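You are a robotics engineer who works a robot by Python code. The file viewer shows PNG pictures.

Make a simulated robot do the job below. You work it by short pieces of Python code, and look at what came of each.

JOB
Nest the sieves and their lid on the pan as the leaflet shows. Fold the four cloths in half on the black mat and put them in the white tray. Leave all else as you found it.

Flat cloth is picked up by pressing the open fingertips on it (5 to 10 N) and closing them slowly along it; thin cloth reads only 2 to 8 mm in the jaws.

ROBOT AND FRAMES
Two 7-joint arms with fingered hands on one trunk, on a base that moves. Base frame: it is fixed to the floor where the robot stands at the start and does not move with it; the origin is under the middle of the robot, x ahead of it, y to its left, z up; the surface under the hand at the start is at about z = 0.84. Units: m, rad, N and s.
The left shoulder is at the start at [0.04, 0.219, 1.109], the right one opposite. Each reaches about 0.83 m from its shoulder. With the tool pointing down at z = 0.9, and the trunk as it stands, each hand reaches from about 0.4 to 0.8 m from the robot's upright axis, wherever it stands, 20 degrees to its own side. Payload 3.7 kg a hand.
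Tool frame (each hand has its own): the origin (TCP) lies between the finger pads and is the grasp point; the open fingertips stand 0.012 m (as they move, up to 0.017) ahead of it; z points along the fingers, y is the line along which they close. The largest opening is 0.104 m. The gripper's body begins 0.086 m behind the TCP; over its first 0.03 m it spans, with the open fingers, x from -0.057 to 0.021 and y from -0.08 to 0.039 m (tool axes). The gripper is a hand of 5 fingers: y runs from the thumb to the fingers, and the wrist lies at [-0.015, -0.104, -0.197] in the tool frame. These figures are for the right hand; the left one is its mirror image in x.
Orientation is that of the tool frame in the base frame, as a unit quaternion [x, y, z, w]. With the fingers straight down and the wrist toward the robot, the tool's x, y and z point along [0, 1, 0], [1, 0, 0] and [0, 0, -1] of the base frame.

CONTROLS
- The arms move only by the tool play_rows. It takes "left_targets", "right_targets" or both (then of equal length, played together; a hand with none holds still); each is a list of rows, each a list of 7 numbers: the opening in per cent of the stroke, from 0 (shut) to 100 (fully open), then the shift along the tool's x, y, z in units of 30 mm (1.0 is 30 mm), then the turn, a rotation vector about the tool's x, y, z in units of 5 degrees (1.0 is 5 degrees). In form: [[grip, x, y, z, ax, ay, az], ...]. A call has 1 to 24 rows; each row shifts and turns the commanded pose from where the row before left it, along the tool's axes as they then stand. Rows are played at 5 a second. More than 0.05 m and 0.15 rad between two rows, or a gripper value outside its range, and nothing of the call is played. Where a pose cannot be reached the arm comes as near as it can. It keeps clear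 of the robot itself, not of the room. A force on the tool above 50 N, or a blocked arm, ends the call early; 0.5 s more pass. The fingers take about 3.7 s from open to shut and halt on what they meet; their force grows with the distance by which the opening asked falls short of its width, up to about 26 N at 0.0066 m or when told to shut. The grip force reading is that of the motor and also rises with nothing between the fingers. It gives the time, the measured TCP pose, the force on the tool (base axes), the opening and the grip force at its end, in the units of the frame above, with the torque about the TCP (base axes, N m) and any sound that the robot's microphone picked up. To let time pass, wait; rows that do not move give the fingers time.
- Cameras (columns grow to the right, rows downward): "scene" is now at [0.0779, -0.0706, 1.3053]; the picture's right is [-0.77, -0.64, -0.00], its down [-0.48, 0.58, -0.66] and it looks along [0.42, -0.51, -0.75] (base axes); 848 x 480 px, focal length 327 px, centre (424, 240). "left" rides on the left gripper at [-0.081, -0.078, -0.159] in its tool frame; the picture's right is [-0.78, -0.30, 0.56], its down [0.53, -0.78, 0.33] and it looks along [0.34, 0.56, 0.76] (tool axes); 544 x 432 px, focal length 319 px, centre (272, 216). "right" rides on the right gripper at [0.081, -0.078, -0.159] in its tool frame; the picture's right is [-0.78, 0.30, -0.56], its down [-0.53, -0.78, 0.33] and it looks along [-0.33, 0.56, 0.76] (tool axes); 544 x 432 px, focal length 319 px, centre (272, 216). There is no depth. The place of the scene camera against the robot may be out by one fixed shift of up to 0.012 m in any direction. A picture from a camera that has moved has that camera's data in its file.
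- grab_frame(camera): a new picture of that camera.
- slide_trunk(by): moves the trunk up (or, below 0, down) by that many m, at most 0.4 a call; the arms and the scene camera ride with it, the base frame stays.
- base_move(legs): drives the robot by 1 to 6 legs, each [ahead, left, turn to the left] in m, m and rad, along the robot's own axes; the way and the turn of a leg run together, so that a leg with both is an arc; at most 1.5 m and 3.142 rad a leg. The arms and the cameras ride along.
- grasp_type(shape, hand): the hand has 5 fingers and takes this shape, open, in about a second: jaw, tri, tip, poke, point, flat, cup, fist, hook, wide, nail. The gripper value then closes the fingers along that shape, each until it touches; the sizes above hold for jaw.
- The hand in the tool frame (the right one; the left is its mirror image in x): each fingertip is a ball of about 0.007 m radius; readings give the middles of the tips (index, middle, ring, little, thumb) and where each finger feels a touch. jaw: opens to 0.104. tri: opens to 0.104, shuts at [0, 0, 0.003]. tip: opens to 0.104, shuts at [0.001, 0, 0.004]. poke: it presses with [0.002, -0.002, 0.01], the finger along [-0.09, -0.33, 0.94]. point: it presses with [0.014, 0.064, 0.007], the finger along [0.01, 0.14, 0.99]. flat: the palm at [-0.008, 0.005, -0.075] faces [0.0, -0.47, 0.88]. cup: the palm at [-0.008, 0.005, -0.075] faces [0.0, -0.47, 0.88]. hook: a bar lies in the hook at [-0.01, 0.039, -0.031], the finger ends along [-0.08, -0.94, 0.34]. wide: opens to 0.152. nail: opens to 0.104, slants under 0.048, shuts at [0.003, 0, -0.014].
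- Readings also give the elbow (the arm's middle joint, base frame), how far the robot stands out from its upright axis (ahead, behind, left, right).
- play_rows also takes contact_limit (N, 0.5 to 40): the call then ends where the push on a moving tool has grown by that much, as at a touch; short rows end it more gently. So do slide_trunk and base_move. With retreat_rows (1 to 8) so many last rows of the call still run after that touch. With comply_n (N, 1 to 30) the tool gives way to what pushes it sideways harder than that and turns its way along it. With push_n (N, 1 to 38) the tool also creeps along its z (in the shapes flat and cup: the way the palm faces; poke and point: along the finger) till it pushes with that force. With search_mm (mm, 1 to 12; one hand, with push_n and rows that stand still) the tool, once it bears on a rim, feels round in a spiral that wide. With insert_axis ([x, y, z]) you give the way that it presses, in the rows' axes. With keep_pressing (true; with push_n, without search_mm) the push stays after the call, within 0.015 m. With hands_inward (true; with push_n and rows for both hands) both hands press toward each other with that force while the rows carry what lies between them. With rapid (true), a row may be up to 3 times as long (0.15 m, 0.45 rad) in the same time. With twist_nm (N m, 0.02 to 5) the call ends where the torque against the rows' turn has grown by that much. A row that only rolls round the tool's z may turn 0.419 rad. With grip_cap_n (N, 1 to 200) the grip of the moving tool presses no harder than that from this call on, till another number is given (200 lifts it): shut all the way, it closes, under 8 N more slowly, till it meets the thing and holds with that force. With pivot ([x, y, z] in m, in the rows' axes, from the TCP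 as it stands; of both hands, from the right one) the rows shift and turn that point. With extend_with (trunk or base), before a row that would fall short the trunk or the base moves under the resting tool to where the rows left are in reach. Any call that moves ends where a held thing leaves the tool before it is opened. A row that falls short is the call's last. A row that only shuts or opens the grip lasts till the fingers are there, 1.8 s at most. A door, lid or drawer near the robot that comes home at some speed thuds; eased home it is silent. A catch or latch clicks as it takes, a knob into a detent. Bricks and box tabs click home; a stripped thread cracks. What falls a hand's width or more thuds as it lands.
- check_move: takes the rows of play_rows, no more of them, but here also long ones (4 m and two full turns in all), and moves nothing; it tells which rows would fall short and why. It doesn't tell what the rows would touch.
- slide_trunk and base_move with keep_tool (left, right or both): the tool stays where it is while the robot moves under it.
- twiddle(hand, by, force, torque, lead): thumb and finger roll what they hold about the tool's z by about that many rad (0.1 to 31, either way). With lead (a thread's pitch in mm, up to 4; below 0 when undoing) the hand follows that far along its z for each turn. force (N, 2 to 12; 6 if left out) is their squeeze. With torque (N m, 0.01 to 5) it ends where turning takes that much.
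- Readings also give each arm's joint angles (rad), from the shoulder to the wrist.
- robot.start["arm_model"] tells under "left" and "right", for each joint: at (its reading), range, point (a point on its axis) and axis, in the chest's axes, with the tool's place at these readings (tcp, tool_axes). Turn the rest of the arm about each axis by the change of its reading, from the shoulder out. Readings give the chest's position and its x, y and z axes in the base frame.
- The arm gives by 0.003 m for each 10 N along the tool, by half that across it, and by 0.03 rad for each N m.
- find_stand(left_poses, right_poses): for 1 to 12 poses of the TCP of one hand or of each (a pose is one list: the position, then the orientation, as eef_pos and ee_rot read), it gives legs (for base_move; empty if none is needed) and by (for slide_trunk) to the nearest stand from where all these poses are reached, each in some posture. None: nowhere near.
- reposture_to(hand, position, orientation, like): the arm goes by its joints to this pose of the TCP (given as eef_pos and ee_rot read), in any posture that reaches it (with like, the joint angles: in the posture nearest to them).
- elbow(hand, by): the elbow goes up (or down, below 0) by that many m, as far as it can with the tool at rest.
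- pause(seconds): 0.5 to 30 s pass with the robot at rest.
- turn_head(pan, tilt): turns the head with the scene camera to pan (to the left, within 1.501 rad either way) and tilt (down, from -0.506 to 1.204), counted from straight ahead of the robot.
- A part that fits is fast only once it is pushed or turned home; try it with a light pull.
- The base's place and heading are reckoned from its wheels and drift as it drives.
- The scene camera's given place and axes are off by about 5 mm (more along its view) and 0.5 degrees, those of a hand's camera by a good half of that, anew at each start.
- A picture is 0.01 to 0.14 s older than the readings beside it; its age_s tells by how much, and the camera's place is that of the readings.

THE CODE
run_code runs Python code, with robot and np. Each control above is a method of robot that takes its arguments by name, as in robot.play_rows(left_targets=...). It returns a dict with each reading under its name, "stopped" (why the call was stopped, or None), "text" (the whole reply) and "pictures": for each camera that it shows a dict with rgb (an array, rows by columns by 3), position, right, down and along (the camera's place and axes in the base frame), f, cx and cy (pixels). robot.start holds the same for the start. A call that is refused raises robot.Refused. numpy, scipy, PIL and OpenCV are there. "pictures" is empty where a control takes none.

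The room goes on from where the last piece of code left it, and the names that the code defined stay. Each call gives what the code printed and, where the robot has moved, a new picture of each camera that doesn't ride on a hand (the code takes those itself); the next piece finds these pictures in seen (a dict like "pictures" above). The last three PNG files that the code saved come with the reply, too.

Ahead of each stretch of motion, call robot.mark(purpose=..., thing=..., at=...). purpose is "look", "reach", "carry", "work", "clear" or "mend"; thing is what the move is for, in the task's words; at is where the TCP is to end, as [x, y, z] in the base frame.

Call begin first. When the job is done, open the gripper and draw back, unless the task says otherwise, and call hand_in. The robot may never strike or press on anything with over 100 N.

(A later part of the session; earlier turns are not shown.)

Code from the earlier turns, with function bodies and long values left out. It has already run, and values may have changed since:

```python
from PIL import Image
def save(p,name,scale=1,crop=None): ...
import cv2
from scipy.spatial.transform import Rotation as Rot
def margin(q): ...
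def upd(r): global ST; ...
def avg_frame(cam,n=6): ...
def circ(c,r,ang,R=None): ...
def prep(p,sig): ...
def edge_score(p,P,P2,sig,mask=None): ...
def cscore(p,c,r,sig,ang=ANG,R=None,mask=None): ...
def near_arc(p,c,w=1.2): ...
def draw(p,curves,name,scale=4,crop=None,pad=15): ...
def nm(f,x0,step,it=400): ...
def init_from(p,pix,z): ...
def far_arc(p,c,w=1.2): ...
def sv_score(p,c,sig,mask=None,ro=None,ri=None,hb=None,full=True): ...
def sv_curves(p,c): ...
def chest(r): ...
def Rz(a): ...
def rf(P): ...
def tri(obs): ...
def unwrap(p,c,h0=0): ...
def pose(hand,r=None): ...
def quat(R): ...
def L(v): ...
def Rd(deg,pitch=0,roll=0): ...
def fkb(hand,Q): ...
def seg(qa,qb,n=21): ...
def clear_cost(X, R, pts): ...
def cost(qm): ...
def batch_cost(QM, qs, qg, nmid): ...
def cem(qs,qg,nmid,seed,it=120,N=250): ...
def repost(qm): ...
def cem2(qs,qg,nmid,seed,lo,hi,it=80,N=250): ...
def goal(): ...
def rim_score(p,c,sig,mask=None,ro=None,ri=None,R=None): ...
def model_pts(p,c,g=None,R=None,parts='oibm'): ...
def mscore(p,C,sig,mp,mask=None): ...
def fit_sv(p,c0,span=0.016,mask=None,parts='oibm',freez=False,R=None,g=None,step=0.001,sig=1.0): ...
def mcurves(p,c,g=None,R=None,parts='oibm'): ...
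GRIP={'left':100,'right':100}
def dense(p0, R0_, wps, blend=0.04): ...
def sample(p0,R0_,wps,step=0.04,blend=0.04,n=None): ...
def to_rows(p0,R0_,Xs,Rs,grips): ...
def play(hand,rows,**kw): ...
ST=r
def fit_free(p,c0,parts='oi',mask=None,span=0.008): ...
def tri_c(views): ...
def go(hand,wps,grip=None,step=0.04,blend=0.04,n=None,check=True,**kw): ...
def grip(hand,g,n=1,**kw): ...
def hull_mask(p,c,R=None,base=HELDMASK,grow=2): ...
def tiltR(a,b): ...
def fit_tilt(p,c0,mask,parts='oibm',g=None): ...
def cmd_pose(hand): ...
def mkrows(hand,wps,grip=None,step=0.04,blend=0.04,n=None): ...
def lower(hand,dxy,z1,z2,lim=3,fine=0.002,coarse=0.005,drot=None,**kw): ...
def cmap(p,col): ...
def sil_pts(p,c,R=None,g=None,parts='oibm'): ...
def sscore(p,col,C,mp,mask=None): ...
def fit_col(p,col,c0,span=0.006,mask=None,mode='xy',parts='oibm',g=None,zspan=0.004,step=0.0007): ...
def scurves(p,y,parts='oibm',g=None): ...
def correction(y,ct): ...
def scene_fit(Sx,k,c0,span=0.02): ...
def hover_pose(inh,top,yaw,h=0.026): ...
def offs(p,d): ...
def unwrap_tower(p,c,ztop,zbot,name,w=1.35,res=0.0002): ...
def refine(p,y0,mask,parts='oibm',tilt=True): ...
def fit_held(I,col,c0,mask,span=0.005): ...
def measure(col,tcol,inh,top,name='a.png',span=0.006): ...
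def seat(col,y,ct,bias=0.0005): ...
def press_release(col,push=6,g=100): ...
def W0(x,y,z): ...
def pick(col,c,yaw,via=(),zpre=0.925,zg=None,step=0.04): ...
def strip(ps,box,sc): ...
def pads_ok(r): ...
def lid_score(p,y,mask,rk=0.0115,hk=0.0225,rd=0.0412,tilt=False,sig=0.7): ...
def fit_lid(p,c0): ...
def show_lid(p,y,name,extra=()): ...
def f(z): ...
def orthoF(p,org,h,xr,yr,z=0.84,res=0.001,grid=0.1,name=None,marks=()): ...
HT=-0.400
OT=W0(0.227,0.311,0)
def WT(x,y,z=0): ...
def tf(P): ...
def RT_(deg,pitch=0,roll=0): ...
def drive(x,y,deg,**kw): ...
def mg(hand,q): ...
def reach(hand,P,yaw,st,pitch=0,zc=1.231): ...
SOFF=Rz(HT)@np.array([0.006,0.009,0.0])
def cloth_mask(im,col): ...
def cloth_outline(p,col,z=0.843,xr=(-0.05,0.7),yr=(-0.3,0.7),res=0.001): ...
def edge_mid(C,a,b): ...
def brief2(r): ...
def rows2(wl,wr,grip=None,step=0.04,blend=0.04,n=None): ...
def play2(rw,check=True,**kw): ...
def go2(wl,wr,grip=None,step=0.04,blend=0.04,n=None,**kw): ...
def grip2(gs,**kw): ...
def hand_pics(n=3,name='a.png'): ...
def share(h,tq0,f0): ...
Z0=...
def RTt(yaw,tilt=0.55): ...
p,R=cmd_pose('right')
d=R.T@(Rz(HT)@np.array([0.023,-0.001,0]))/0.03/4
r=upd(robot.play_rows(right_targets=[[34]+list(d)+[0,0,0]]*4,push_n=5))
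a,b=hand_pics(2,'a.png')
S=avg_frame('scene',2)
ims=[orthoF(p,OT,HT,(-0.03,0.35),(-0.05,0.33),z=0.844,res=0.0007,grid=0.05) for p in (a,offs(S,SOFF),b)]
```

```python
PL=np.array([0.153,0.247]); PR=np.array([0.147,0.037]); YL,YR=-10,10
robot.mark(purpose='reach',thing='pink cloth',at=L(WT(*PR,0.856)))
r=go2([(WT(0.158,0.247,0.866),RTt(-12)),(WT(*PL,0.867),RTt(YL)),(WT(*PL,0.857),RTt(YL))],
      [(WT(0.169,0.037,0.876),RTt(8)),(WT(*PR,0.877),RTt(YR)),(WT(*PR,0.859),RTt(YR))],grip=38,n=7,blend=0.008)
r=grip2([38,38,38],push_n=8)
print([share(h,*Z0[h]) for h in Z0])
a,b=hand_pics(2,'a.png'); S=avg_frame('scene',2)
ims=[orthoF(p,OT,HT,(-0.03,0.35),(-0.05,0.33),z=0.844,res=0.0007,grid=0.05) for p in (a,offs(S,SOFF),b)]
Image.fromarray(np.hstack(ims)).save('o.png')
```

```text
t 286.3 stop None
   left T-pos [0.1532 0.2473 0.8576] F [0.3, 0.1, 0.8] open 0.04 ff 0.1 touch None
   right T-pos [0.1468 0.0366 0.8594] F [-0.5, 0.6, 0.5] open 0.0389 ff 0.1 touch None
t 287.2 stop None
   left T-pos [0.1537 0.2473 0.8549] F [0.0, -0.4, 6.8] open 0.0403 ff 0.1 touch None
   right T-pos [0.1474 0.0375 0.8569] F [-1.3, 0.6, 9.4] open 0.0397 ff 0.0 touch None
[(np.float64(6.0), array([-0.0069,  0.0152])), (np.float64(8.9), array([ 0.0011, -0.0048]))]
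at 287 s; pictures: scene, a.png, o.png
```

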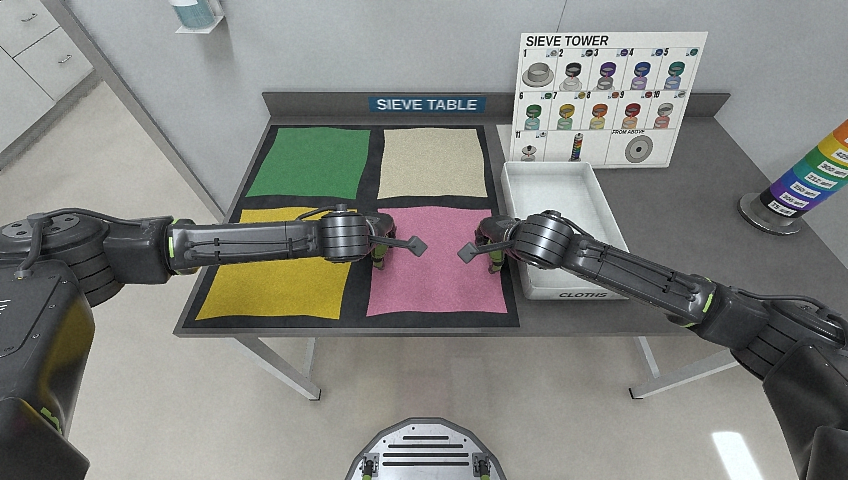

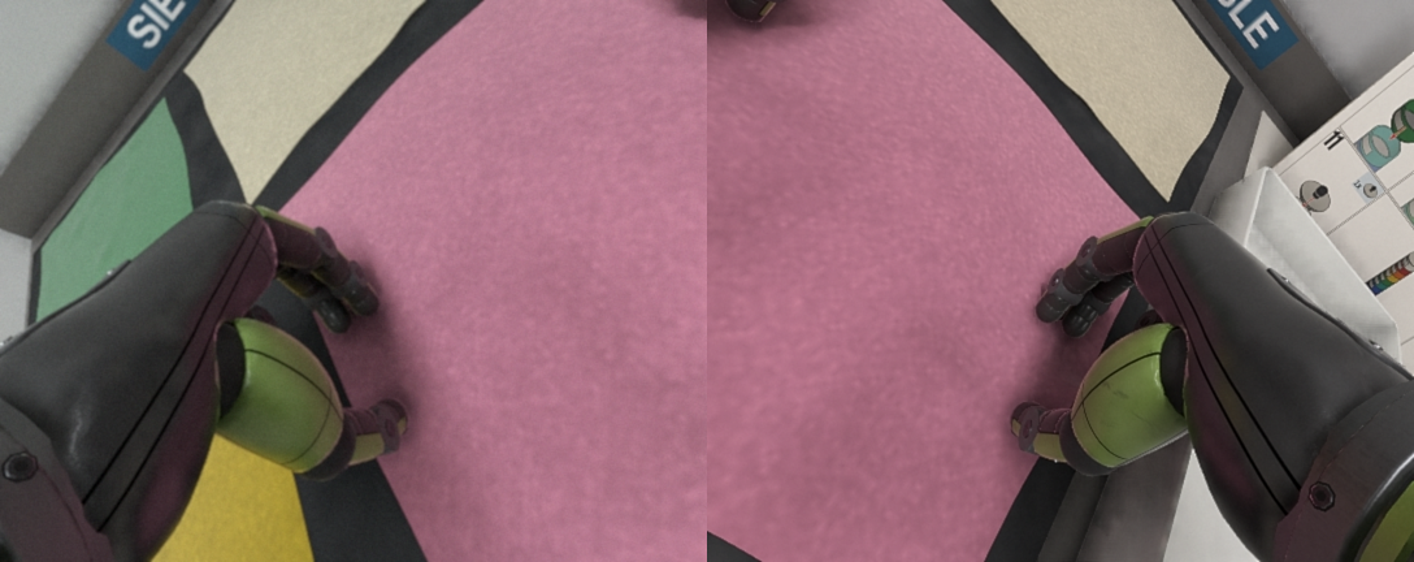

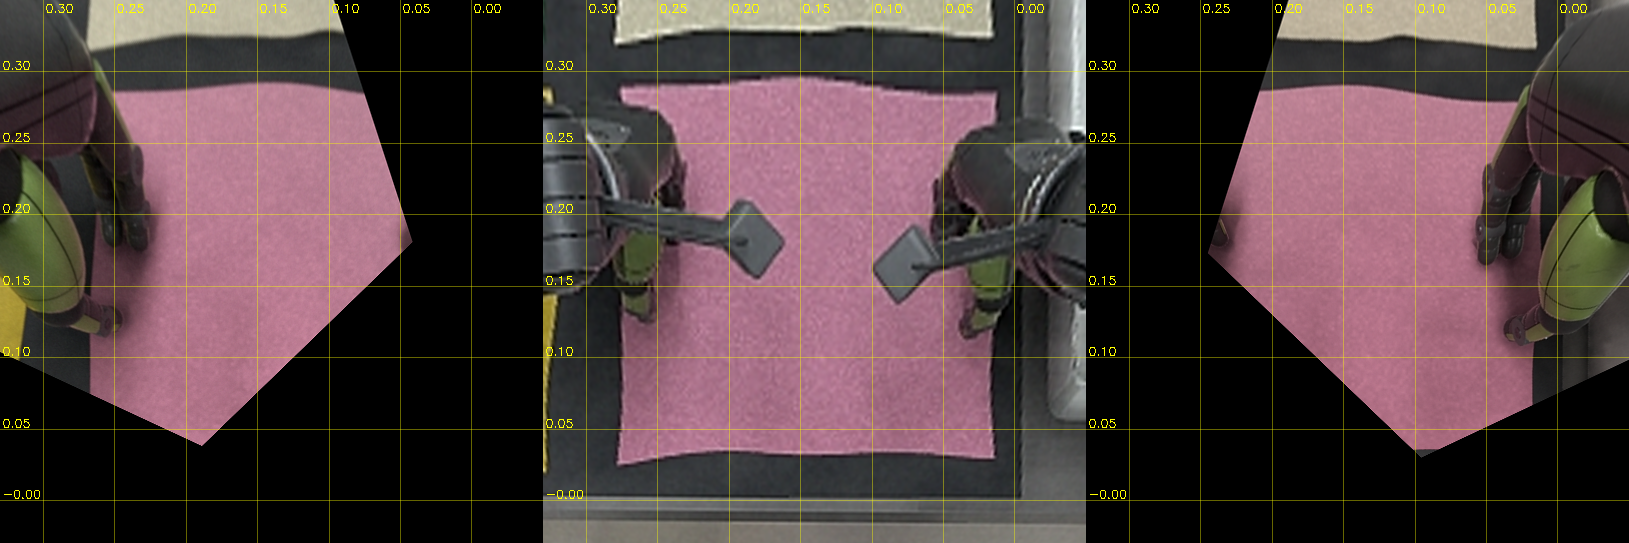

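```python
robot.mark(purpose='work',thing='pink cloth',at=L(WT(*PR,0.856)))
r=grip2([0,0,0],push_n=8)
print(r['left_fingertips'],r['right_fingertips']); print([l for l in r['text'].split('\n') if 'touch' in l or 'stopp' in l or 'hold' in l])
a,b=hand_pics(2,'a.png'); S=avg_frame('scene',2)
ims=[orthoF(p,OT,HT,(-0.03,0.35),(-0.05,0.33),z=0.844,res=0.0007,grid=0.05) for p in (a,offs(S,SOFF),b)]
Image.fromarray(np.hstack(ims)).save('o.png')
```

```text
t 290.3 stop None
   left T-pos [0.154  0.2471 0.8559] F [0.4, -0.2, 8.2] open 0.0 ff 25.6 touch None
   right T-pos [0.1476 0.0382 0.8573] F [-1.1, 1.8, 9.4] open 0.0 ff 25.8 touch None
[[-0.0103, 0.0006, 0.0044], [0.0076, 0.002, 0.0042], [0.0239, -0.0073, -0.064], [0.0353, -0.0067, -0.069], [-0.0016, -0.01, 0.0038]] [[0.009, 0.0023, 0.0045], [-0.0085, 0.0023, 0.0041], [-0.0257, -0.0065, -0.0656], [-0.0365, -0.0062, -0.0699], [-0.0009, -0.0105, 0.0032]]
[]
at 291 s; pictures: scene, a.png, o.png
```

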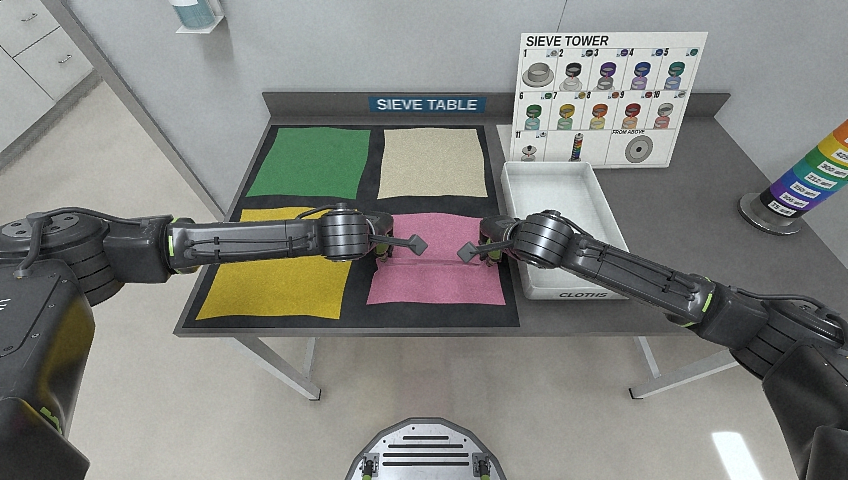

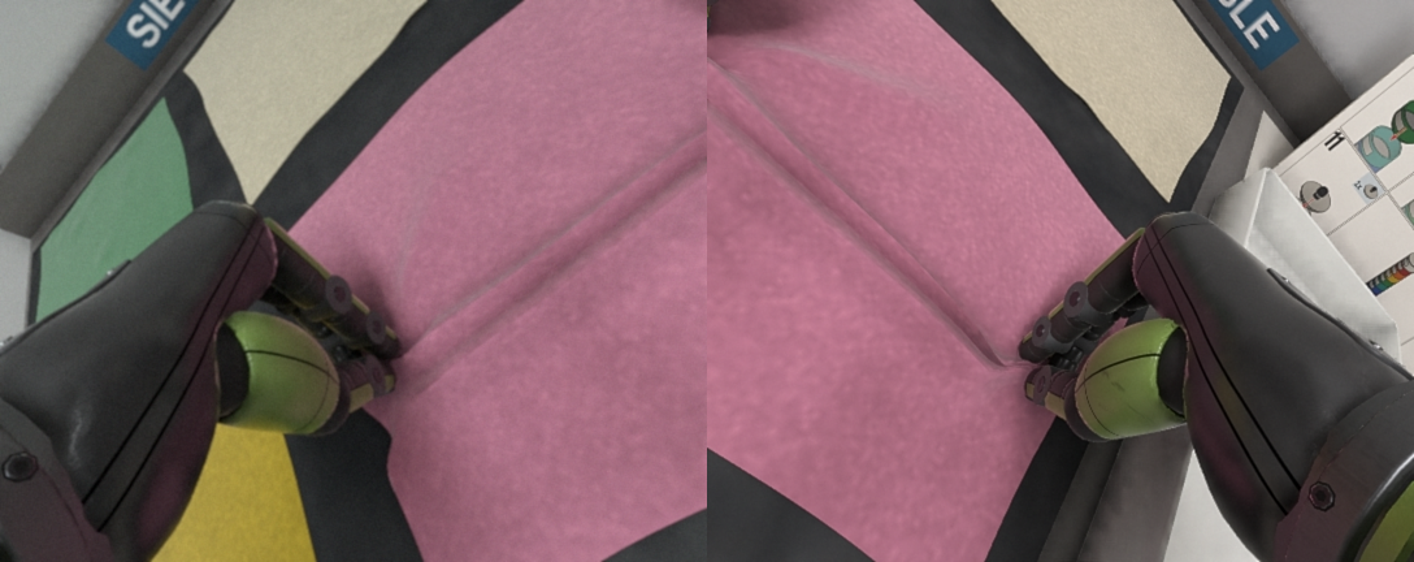

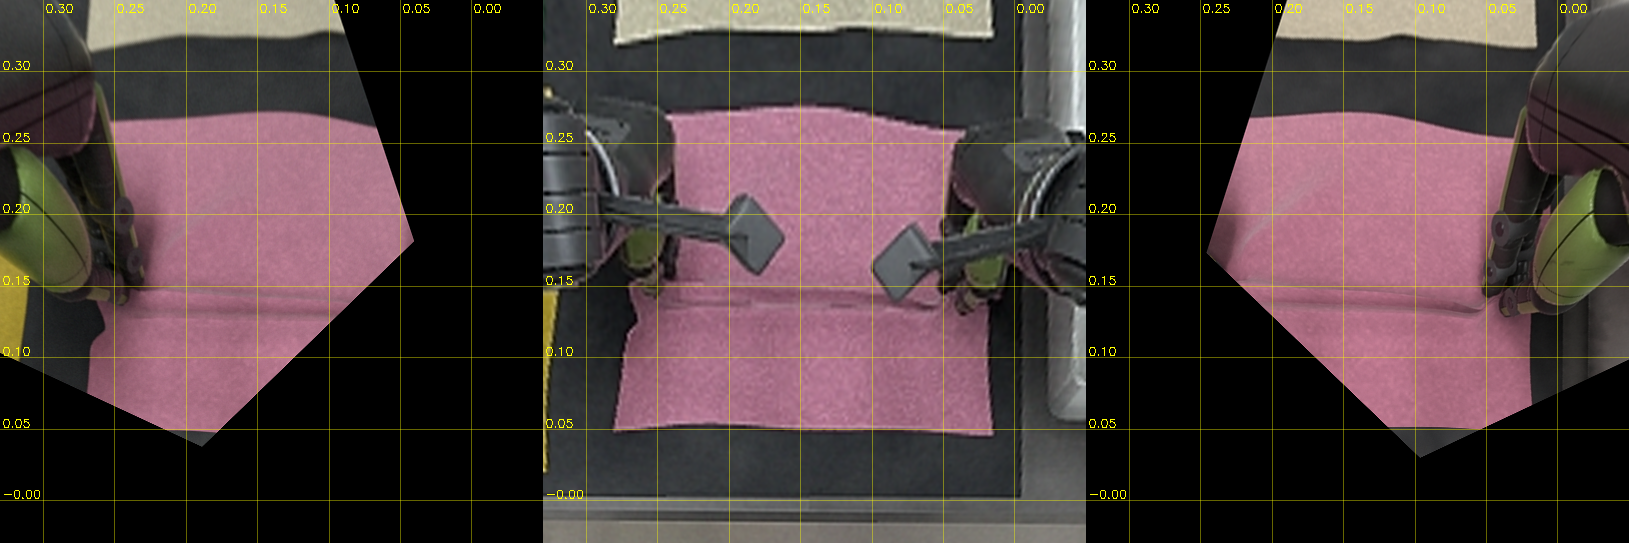

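```python
robot.mark(purpose='work',thing='pink cloth',at=L(WT(*PR,1.0)))
r=go2([(WT(*PL,0.91),RTt(YL))],[(WT(*PR,0.912),RTt(YR))],grip=0,n=6)
a,b=hand_pics(2,'a.png'); S=avg_frame('scene',2); save(S,'s.png',4,(330,170,560,340))
```

```text
t 292.9 stop None
   left T-pos [0.1525 0.2461 0.9089] F [-0.5, -0.3, 0.5] open 0.0 ff 26.2 touch None
   right T-pos [0.1461 0.0363 0.913 ] F [-0.1, 0.9, 0.3] open 0.0 ff 26.0 touch None
at 293 s; pictures: scene, a.png, s.png
```

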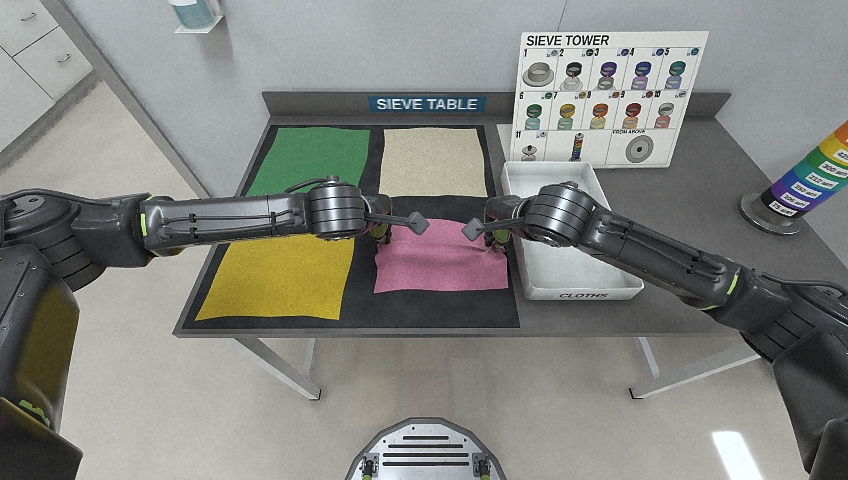

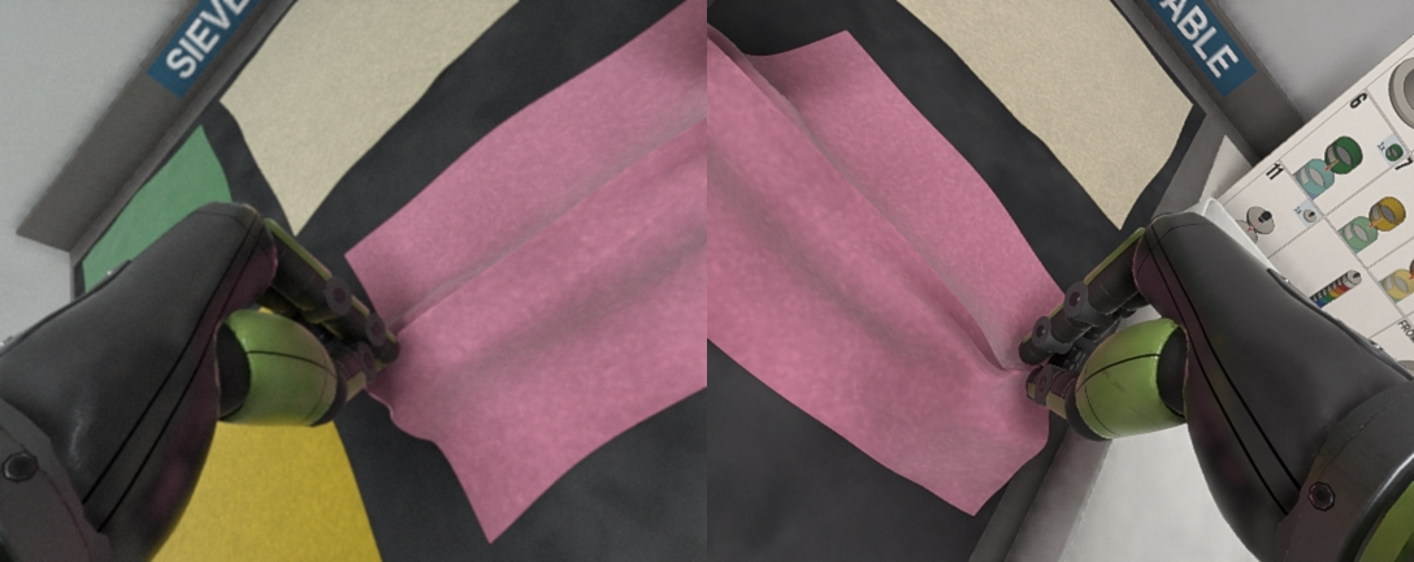

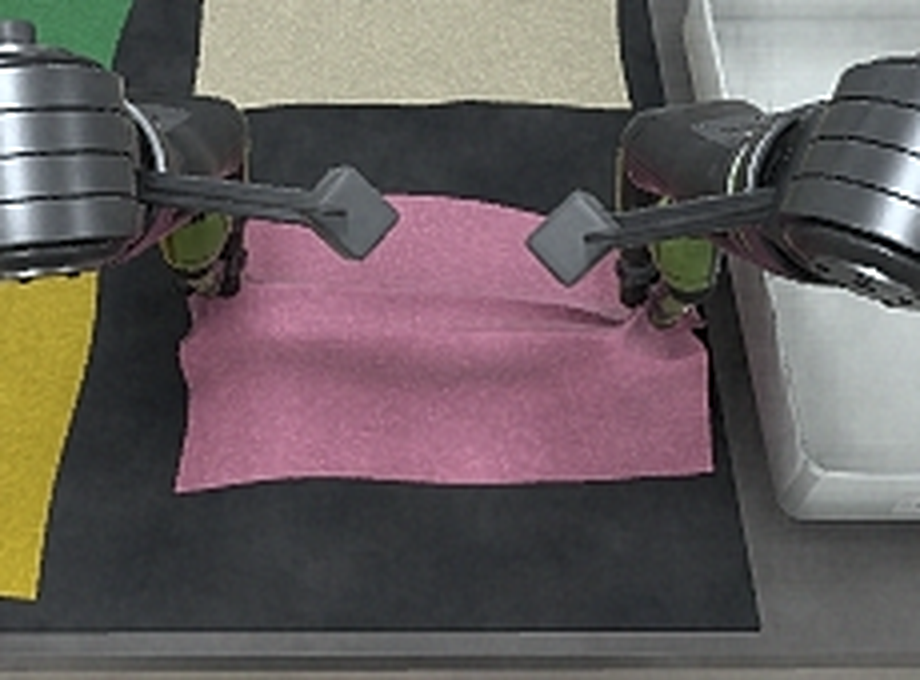

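```python
PL2=np.array([0.105,0.2505]); PR2=np.array([0.105,0.0385])
robot.mark(purpose='work',thing='pink cloth',at=L(WT(*PR2,0.99)))
r=go2([(WT(0.145,0.249,0.965),RTt(YL)),(WT(*PL2,0.988),RTt(YL))],[(WT(0.141,0.038,0.967),RTt(YR)),(WT(*PR2,0.990),RTt(YR))],grip=0,n=7,blend=0.03)
a,b=hand_pics(2,'a.png'); S=avg_frame('scene',2); save(S,'s.png',4,(330,170,560,340))
```

```text
t 294.7 stop None
   left T-pos [0.1044 0.2509 0.9882] F [-0.1, -0.8, 0.7] open 0.0 ff 26.3 touch None
   right T-pos [0.1054 0.0388 0.991 ] F [0.2, 1.6, 0.0] open 0.0 ff 26.1 touch None
at 295 s; pictures: scene, a.png, s.png
```

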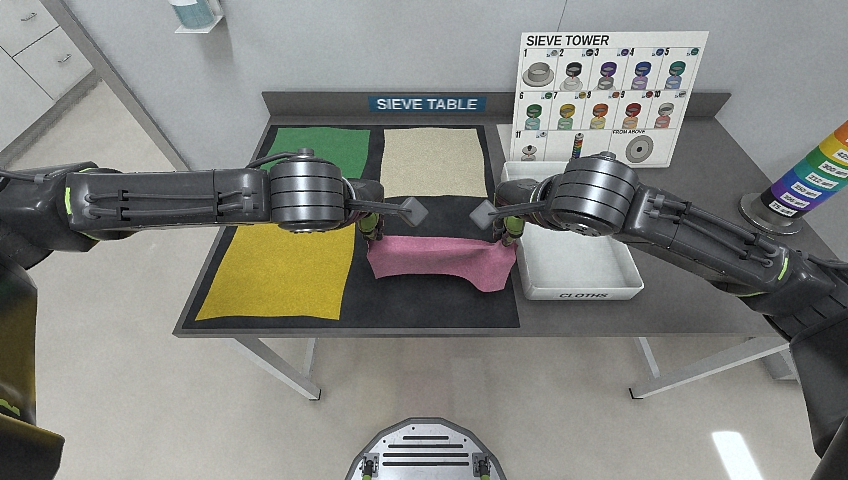

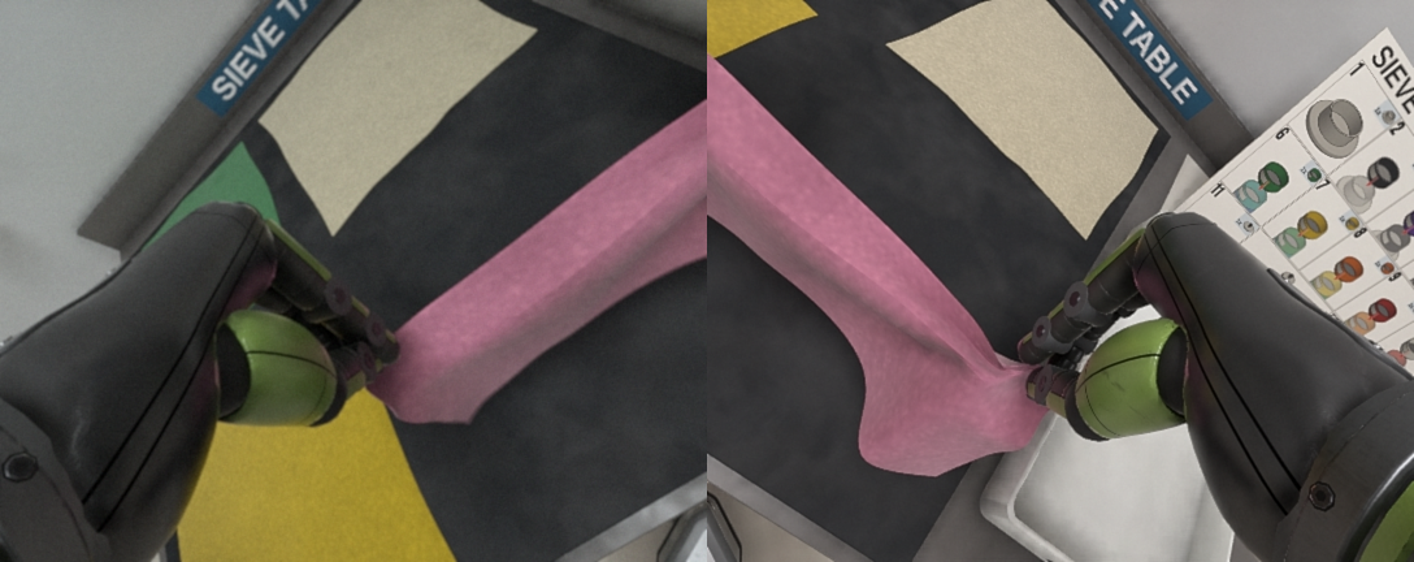

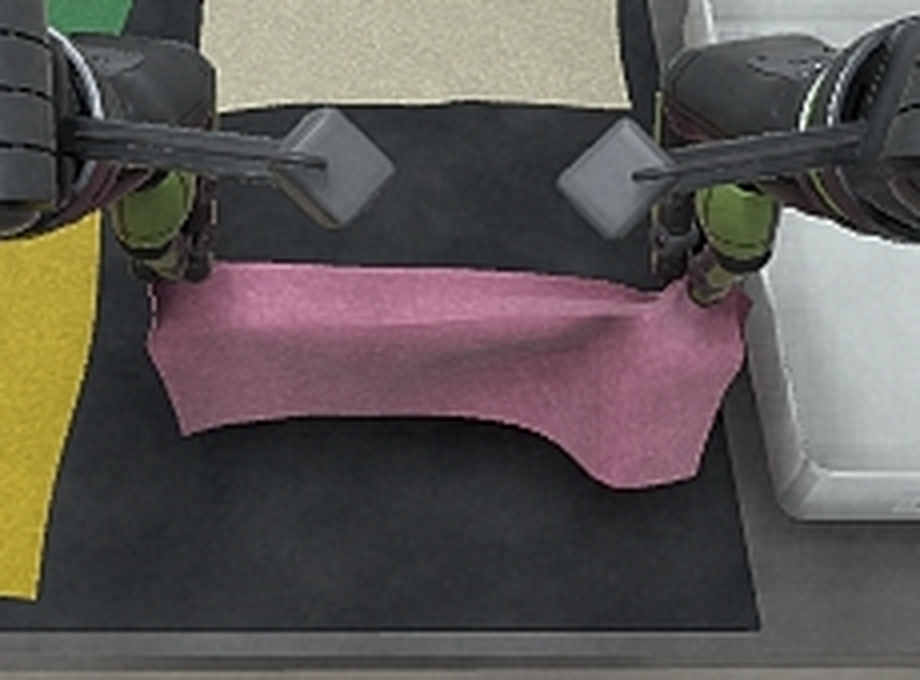

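```python
Sx=offs(S,SOFF)
for nm,(u,v),p,(u2,v2) in [('NL',(376.25,278.75),a,(361.5,324.6)),('NR',(503.75,288.75),b,(177,365)),('bulge',(484,292),b,(122,352))]:
    o=tri([(Sx,u,v),(p,u2,v2)])
    print(nm,o if not isinstance(o,tuple) else (tf(o[0]).round(3),o[1]), tf(o).round(3) if not isinstance(o,tuple) else '')
print(tf(a['position']),tf(b['position']),tf(Sx['position']))
```

```text
NL [0.289414   0.14053731 0.88698766] [0.079 0.254 0.887]
NR [ 0.17549089 -0.05406931  0.9039    ] [0.05  0.031 0.904]
bulge [ 0.17761654 -0.0124322   0.92062053] [0.036 0.07  0.921]
[0.01585739 0.18376841 1.1482    ] [0.01421635 0.10598957 1.1502    ] [-0.21257255  0.17280087  1.4209    ]
at 295 s; pictures: none, as the robot has not moved
```

```python
yl,yr=0.2505,0.0385
def path2(pts,yl,yr,dz=0.002,YL_=None,YR_=None):
    return [(WT(x,yl,z),RTt(YL)) for x,z in pts],[(WT(x,yr,z+dz),RTt(YR)) for x,z in pts]
robot.mark(purpose='work',thing='pink cloth',at=L(WT(0.255,yr,0.862)))
r=go2(*path2([(0.112,0.952),(0.165,0.936),(0.19,0.921)],yl,yr),grip=0,n=8,blend=0.02)
a,b=hand_pics(2,'a.png'); S=avg_frame('scene',2); save(S,'s.png',4,(330,170,560,340))
```

```text
t 297.2 stop None
   left T-pos [0.1901 0.2504 0.9206] F [-0.5, -0.6, 0.7] open 0.0 ff 26.0 touch None
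   right T-pos [0.1909 0.039  0.9237] F [0.1, 1.9, 0.3] open 0.0 ff 26.4 touch None
at 297 s; pictures: scene, a.png, s.png
```

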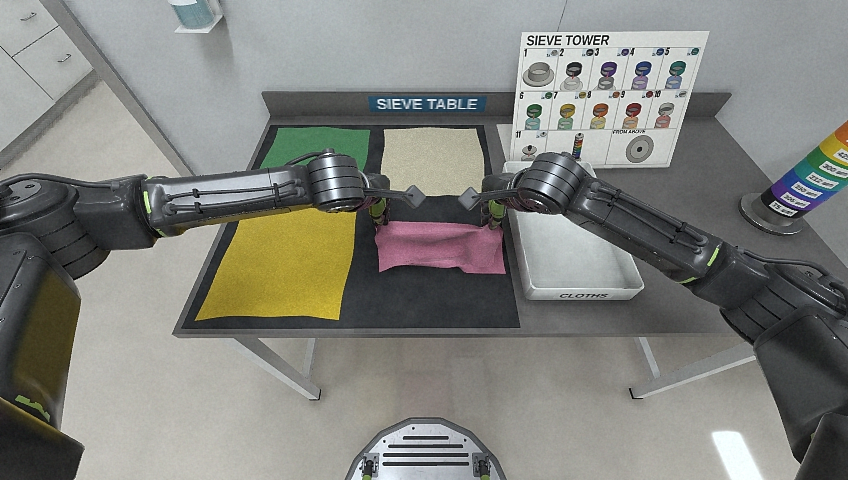

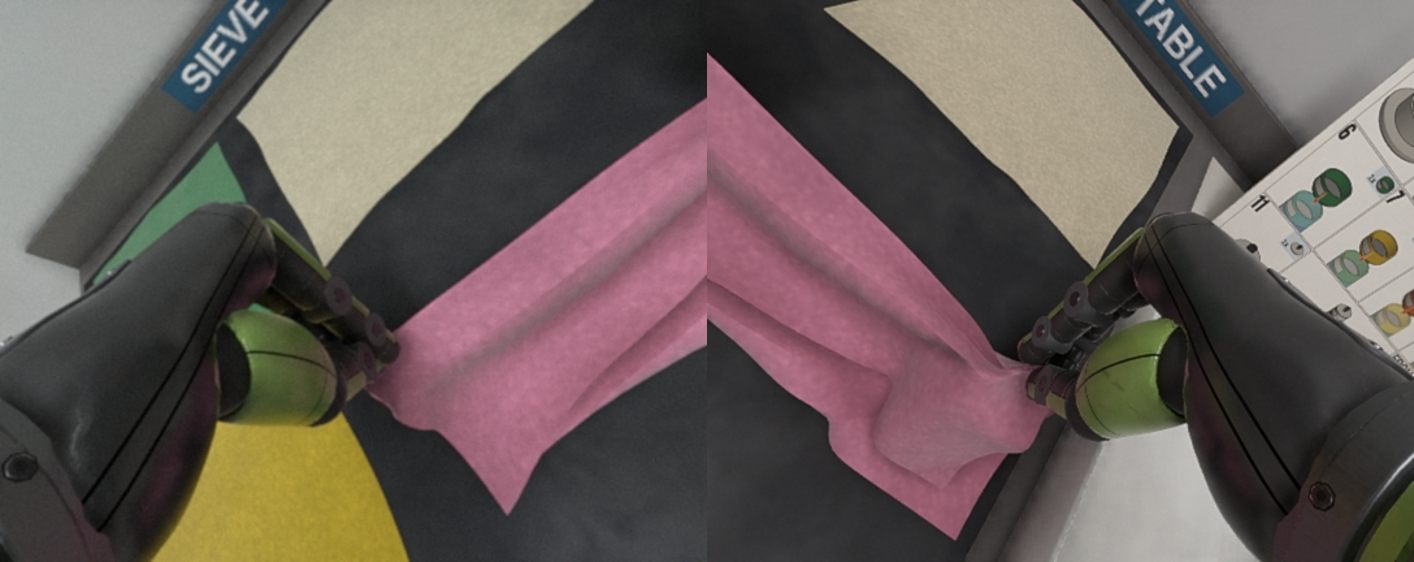

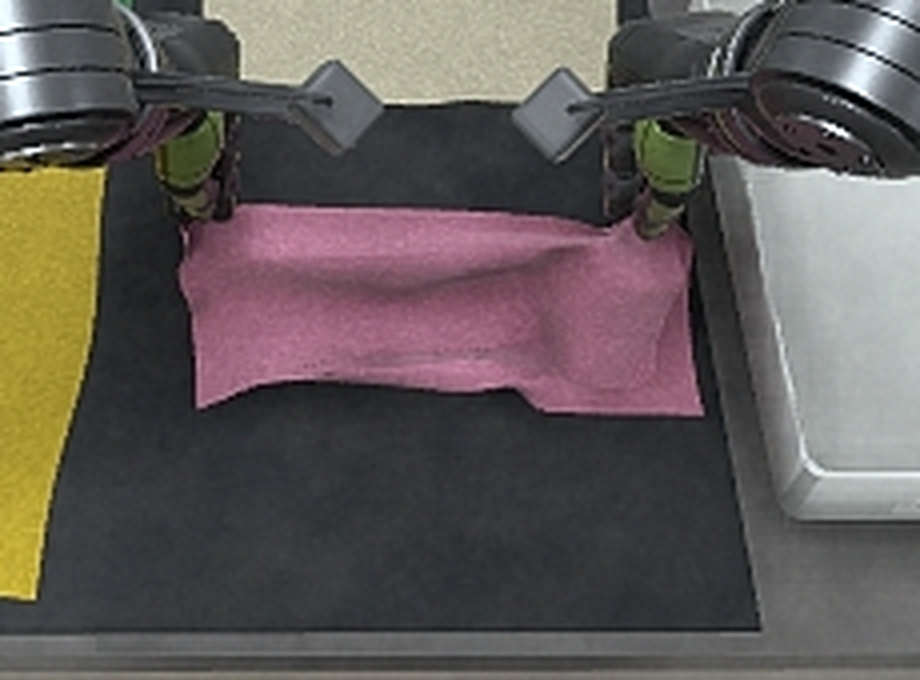

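```python
r=go2(*path2([(0.225,0.893),(0.26,0.862)],yl,yr),grip=0,n=6,blend=0.02)
a,b=hand_pics(2,'a.png'); S=avg_frame('scene',2); save(S,'s.png',4,(330,170,560,340))
ims=[orthoF(p,OT,HT,(0.05,0.35),(-0.05,0.33),z=0.846,res=0.0007,grid=0.05) for p in (a,offs(S,SOFF),b)]
Image.fromarray(np.hstack(ims)).save('o.png')
```

```text
t 298.8 stop None
   left T-pos [0.2598 0.2501 0.8626] F [-0.9, -1.0, 2.5] open 0.0 ff 26.0 touch None
   right T-pos [0.2605 0.0392 0.8653] F [0.1, 1.8, 0.7] open 0.0 ff 26.5 touch None
at 299 s; pictures: scene, a.png, s.png, o.png
```

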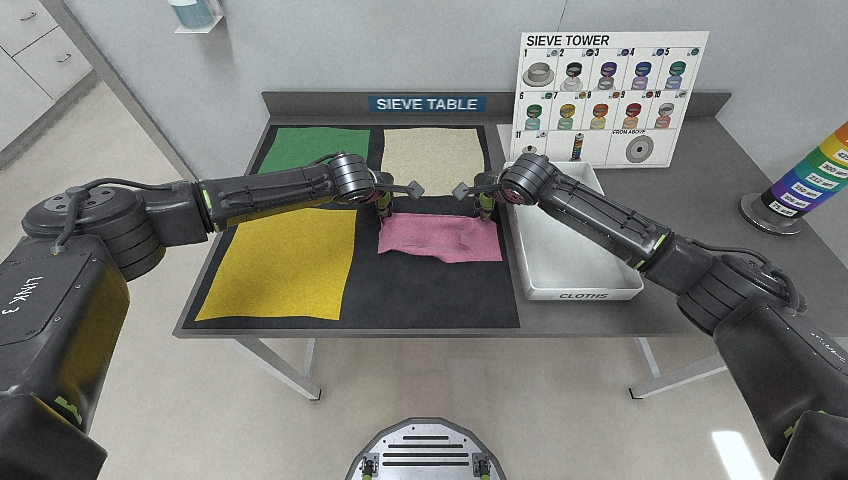

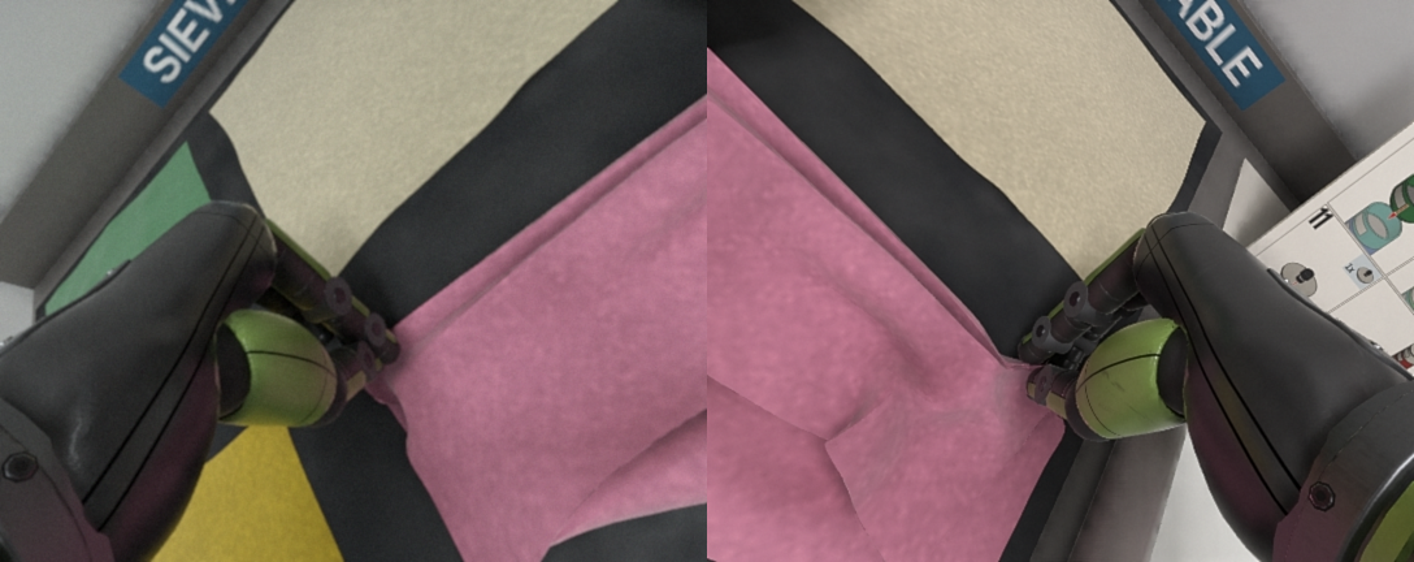

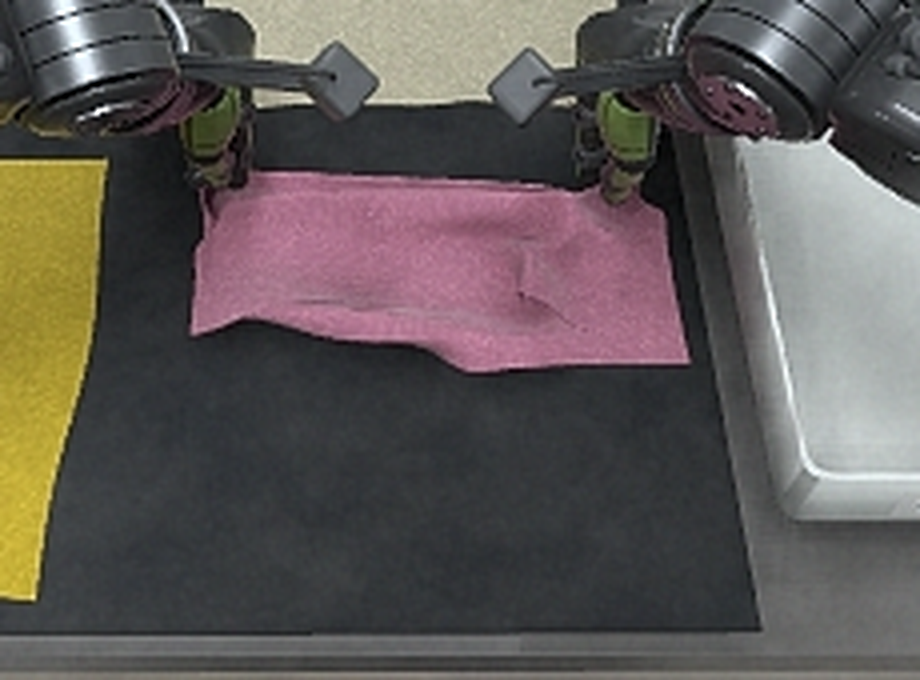

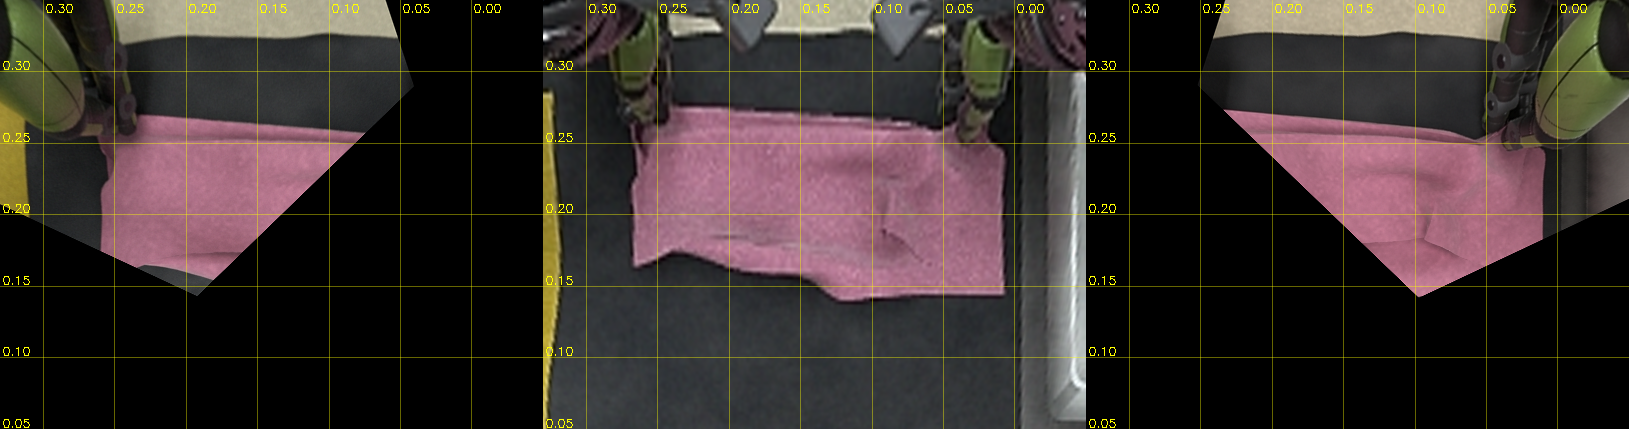

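```python
robot.mark(purpose='clear',thing='pink cloth',at=L(WT(0.26,yr,0.90)))
r=grip2([35])
r=go2(*path2([(0.26,0.895)],yl,yr),grip=35,n=3)
a,b=hand_pics(3,'a.png'); S=avg_frame('scene',4); save(S,'s.png',6,(360,190,520,280))
ims=[orthoF(p,OT,HT,(0.05,0.35),(-0.05,0.33),z=0.846,res=0.0007,grid=0.05) for p in (a,offs(S,SOFF),b)]
Image.fromarray(np.hstack(ims)).save('o.png')
```

```text
t 300.2 stop None
   left T-pos [0.2599 0.2511 0.8616] F [0.1, 0.2, 1.0] open 0.036 ff 0.0 touch None
   right T-pos [0.2608 0.0385 0.8648] F [-0.6, 0.5, 0.2] open 0.0377 ff 0.1 touch None
t 301.2 stop None
   left T-pos [0.26   0.2512 0.8952] F [0.1, -0.1, 0.8] open 0.036 ff 0.1 touch None
   right T-pos [0.2604 0.0383 0.8973] F [-0.3, 0.6, 0.2] open 0.0377 ff 0.1 touch None
at 301 s; pictures: scene, a.png, s.png, o.png
```

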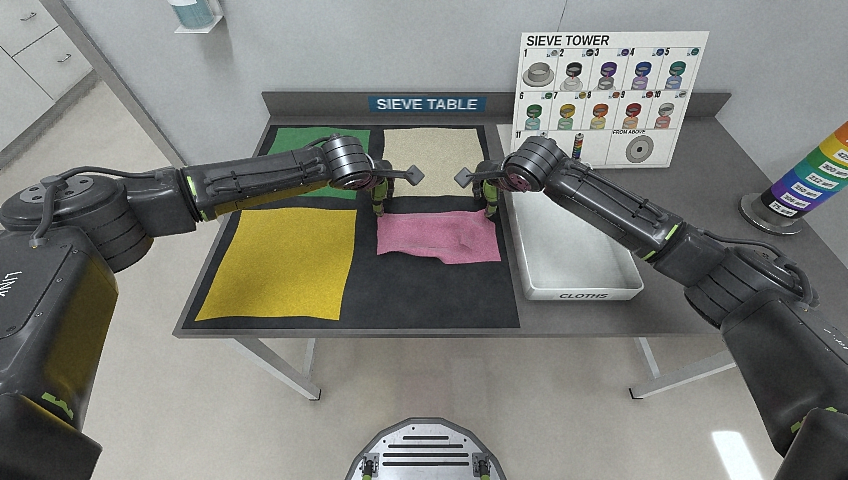

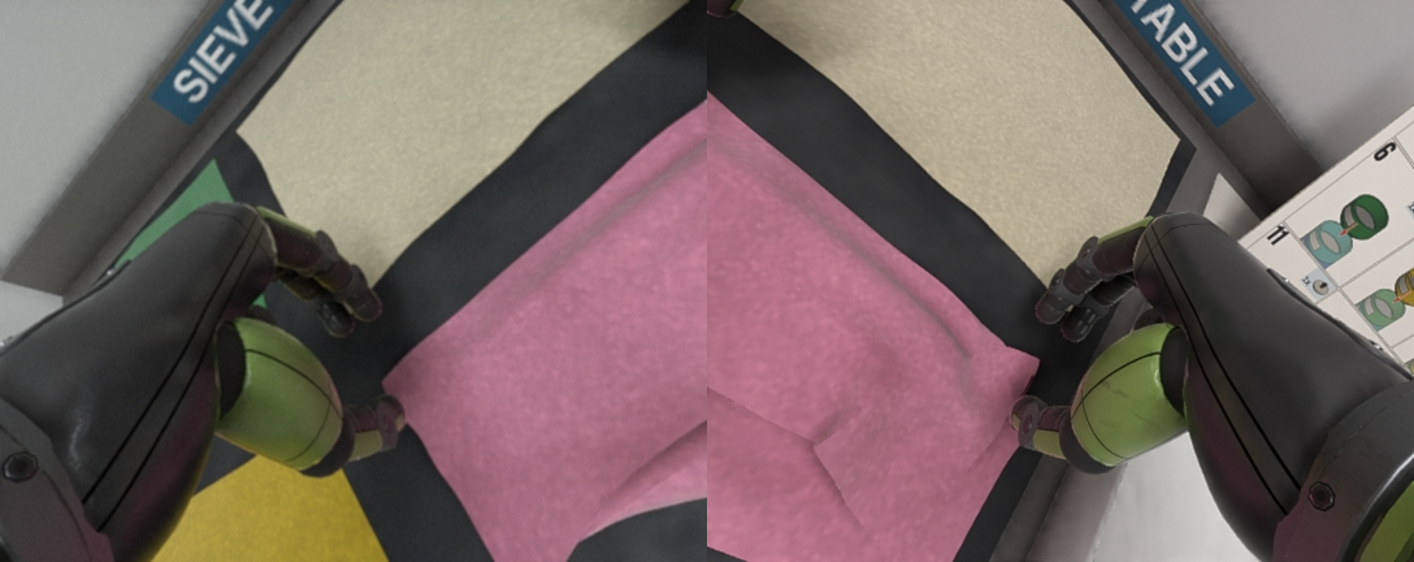

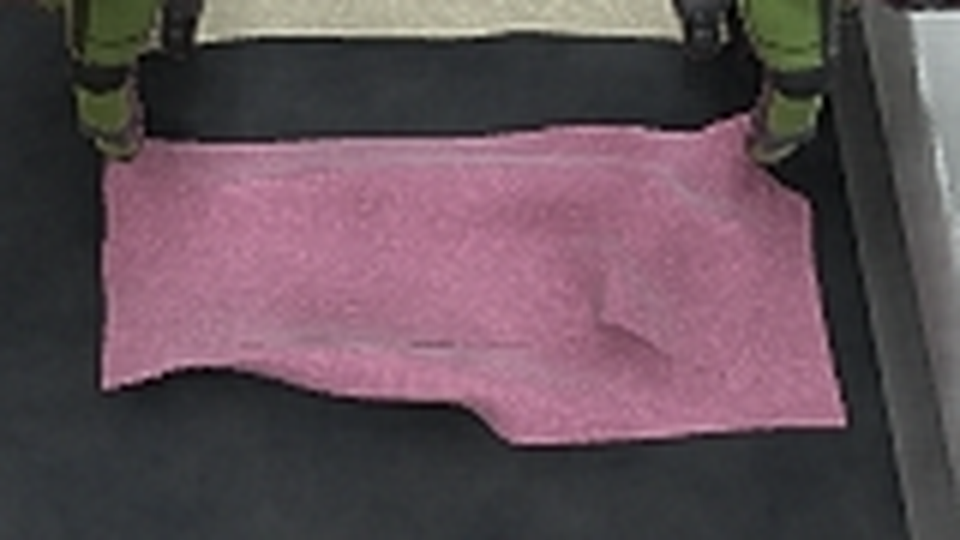

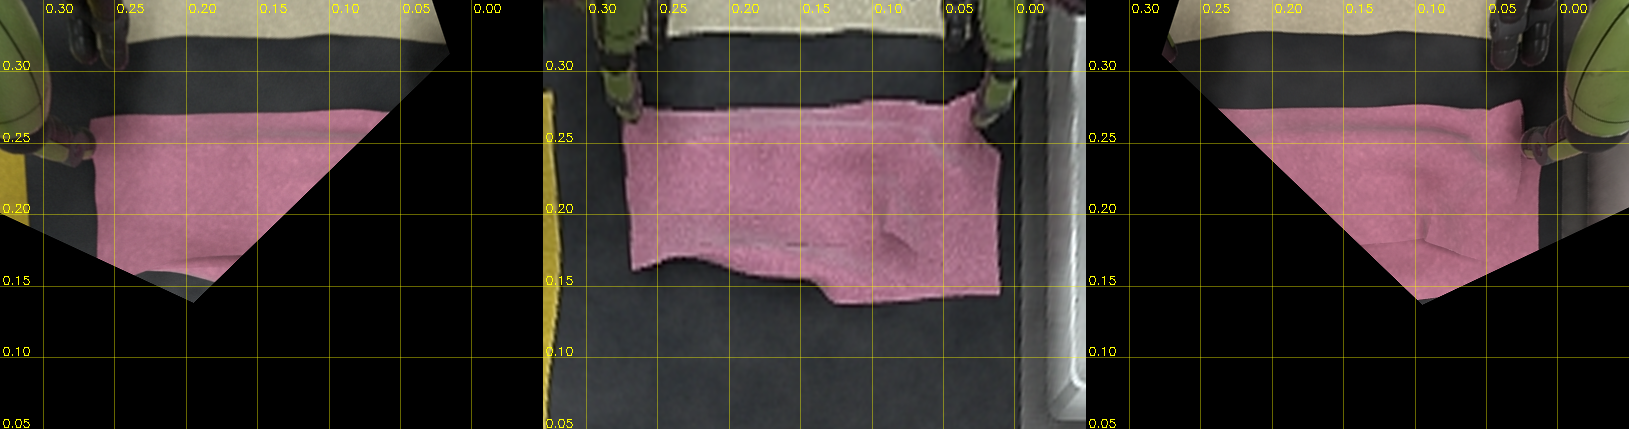

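```python
def enh(rgb,crop,scale,name=None,lo=2,hi=99.7,maskcol=None):
    x0,y0,x1,y1=crop; c=rgb[y0:y1,x0:x1].astype(np.float32); g=c.mean(2)
    m=g>np.percentile(g,5)+25 if maskcol is None else cloth_mask(rgb,maskcol)[y0:y1,x0:x1]>0
    l,h=np.percentile(g[m],[lo,hi]); g=np.clip((g-l)/(h-l)*0.85+0.15,0,1)*255
    im=cv2.resize(g,None,fx=scale,fy=scale,interpolation=cv2.INTER_CUBIC).clip(0,255).astype(np.uint8)
    if name: Image.fromarray(im).save(name)
    return im
S=avg_frame('scene',16)
enh(S['rgb'],(365,200,515,275),9,'s.png',maskcol='pink')
a,b=avg_frame('left',6),avg_frame('right',6)
Image.fromarray(np.hstack([enh(a['rgb'],(260,60,544,432),2.4,maskcol='pink'),enh(b['rgb'],(0,60,284,432),2.4,maskcol='pink')])).save('a.png')
```

```text
at 301 s; pictures: s.png, a.png
```

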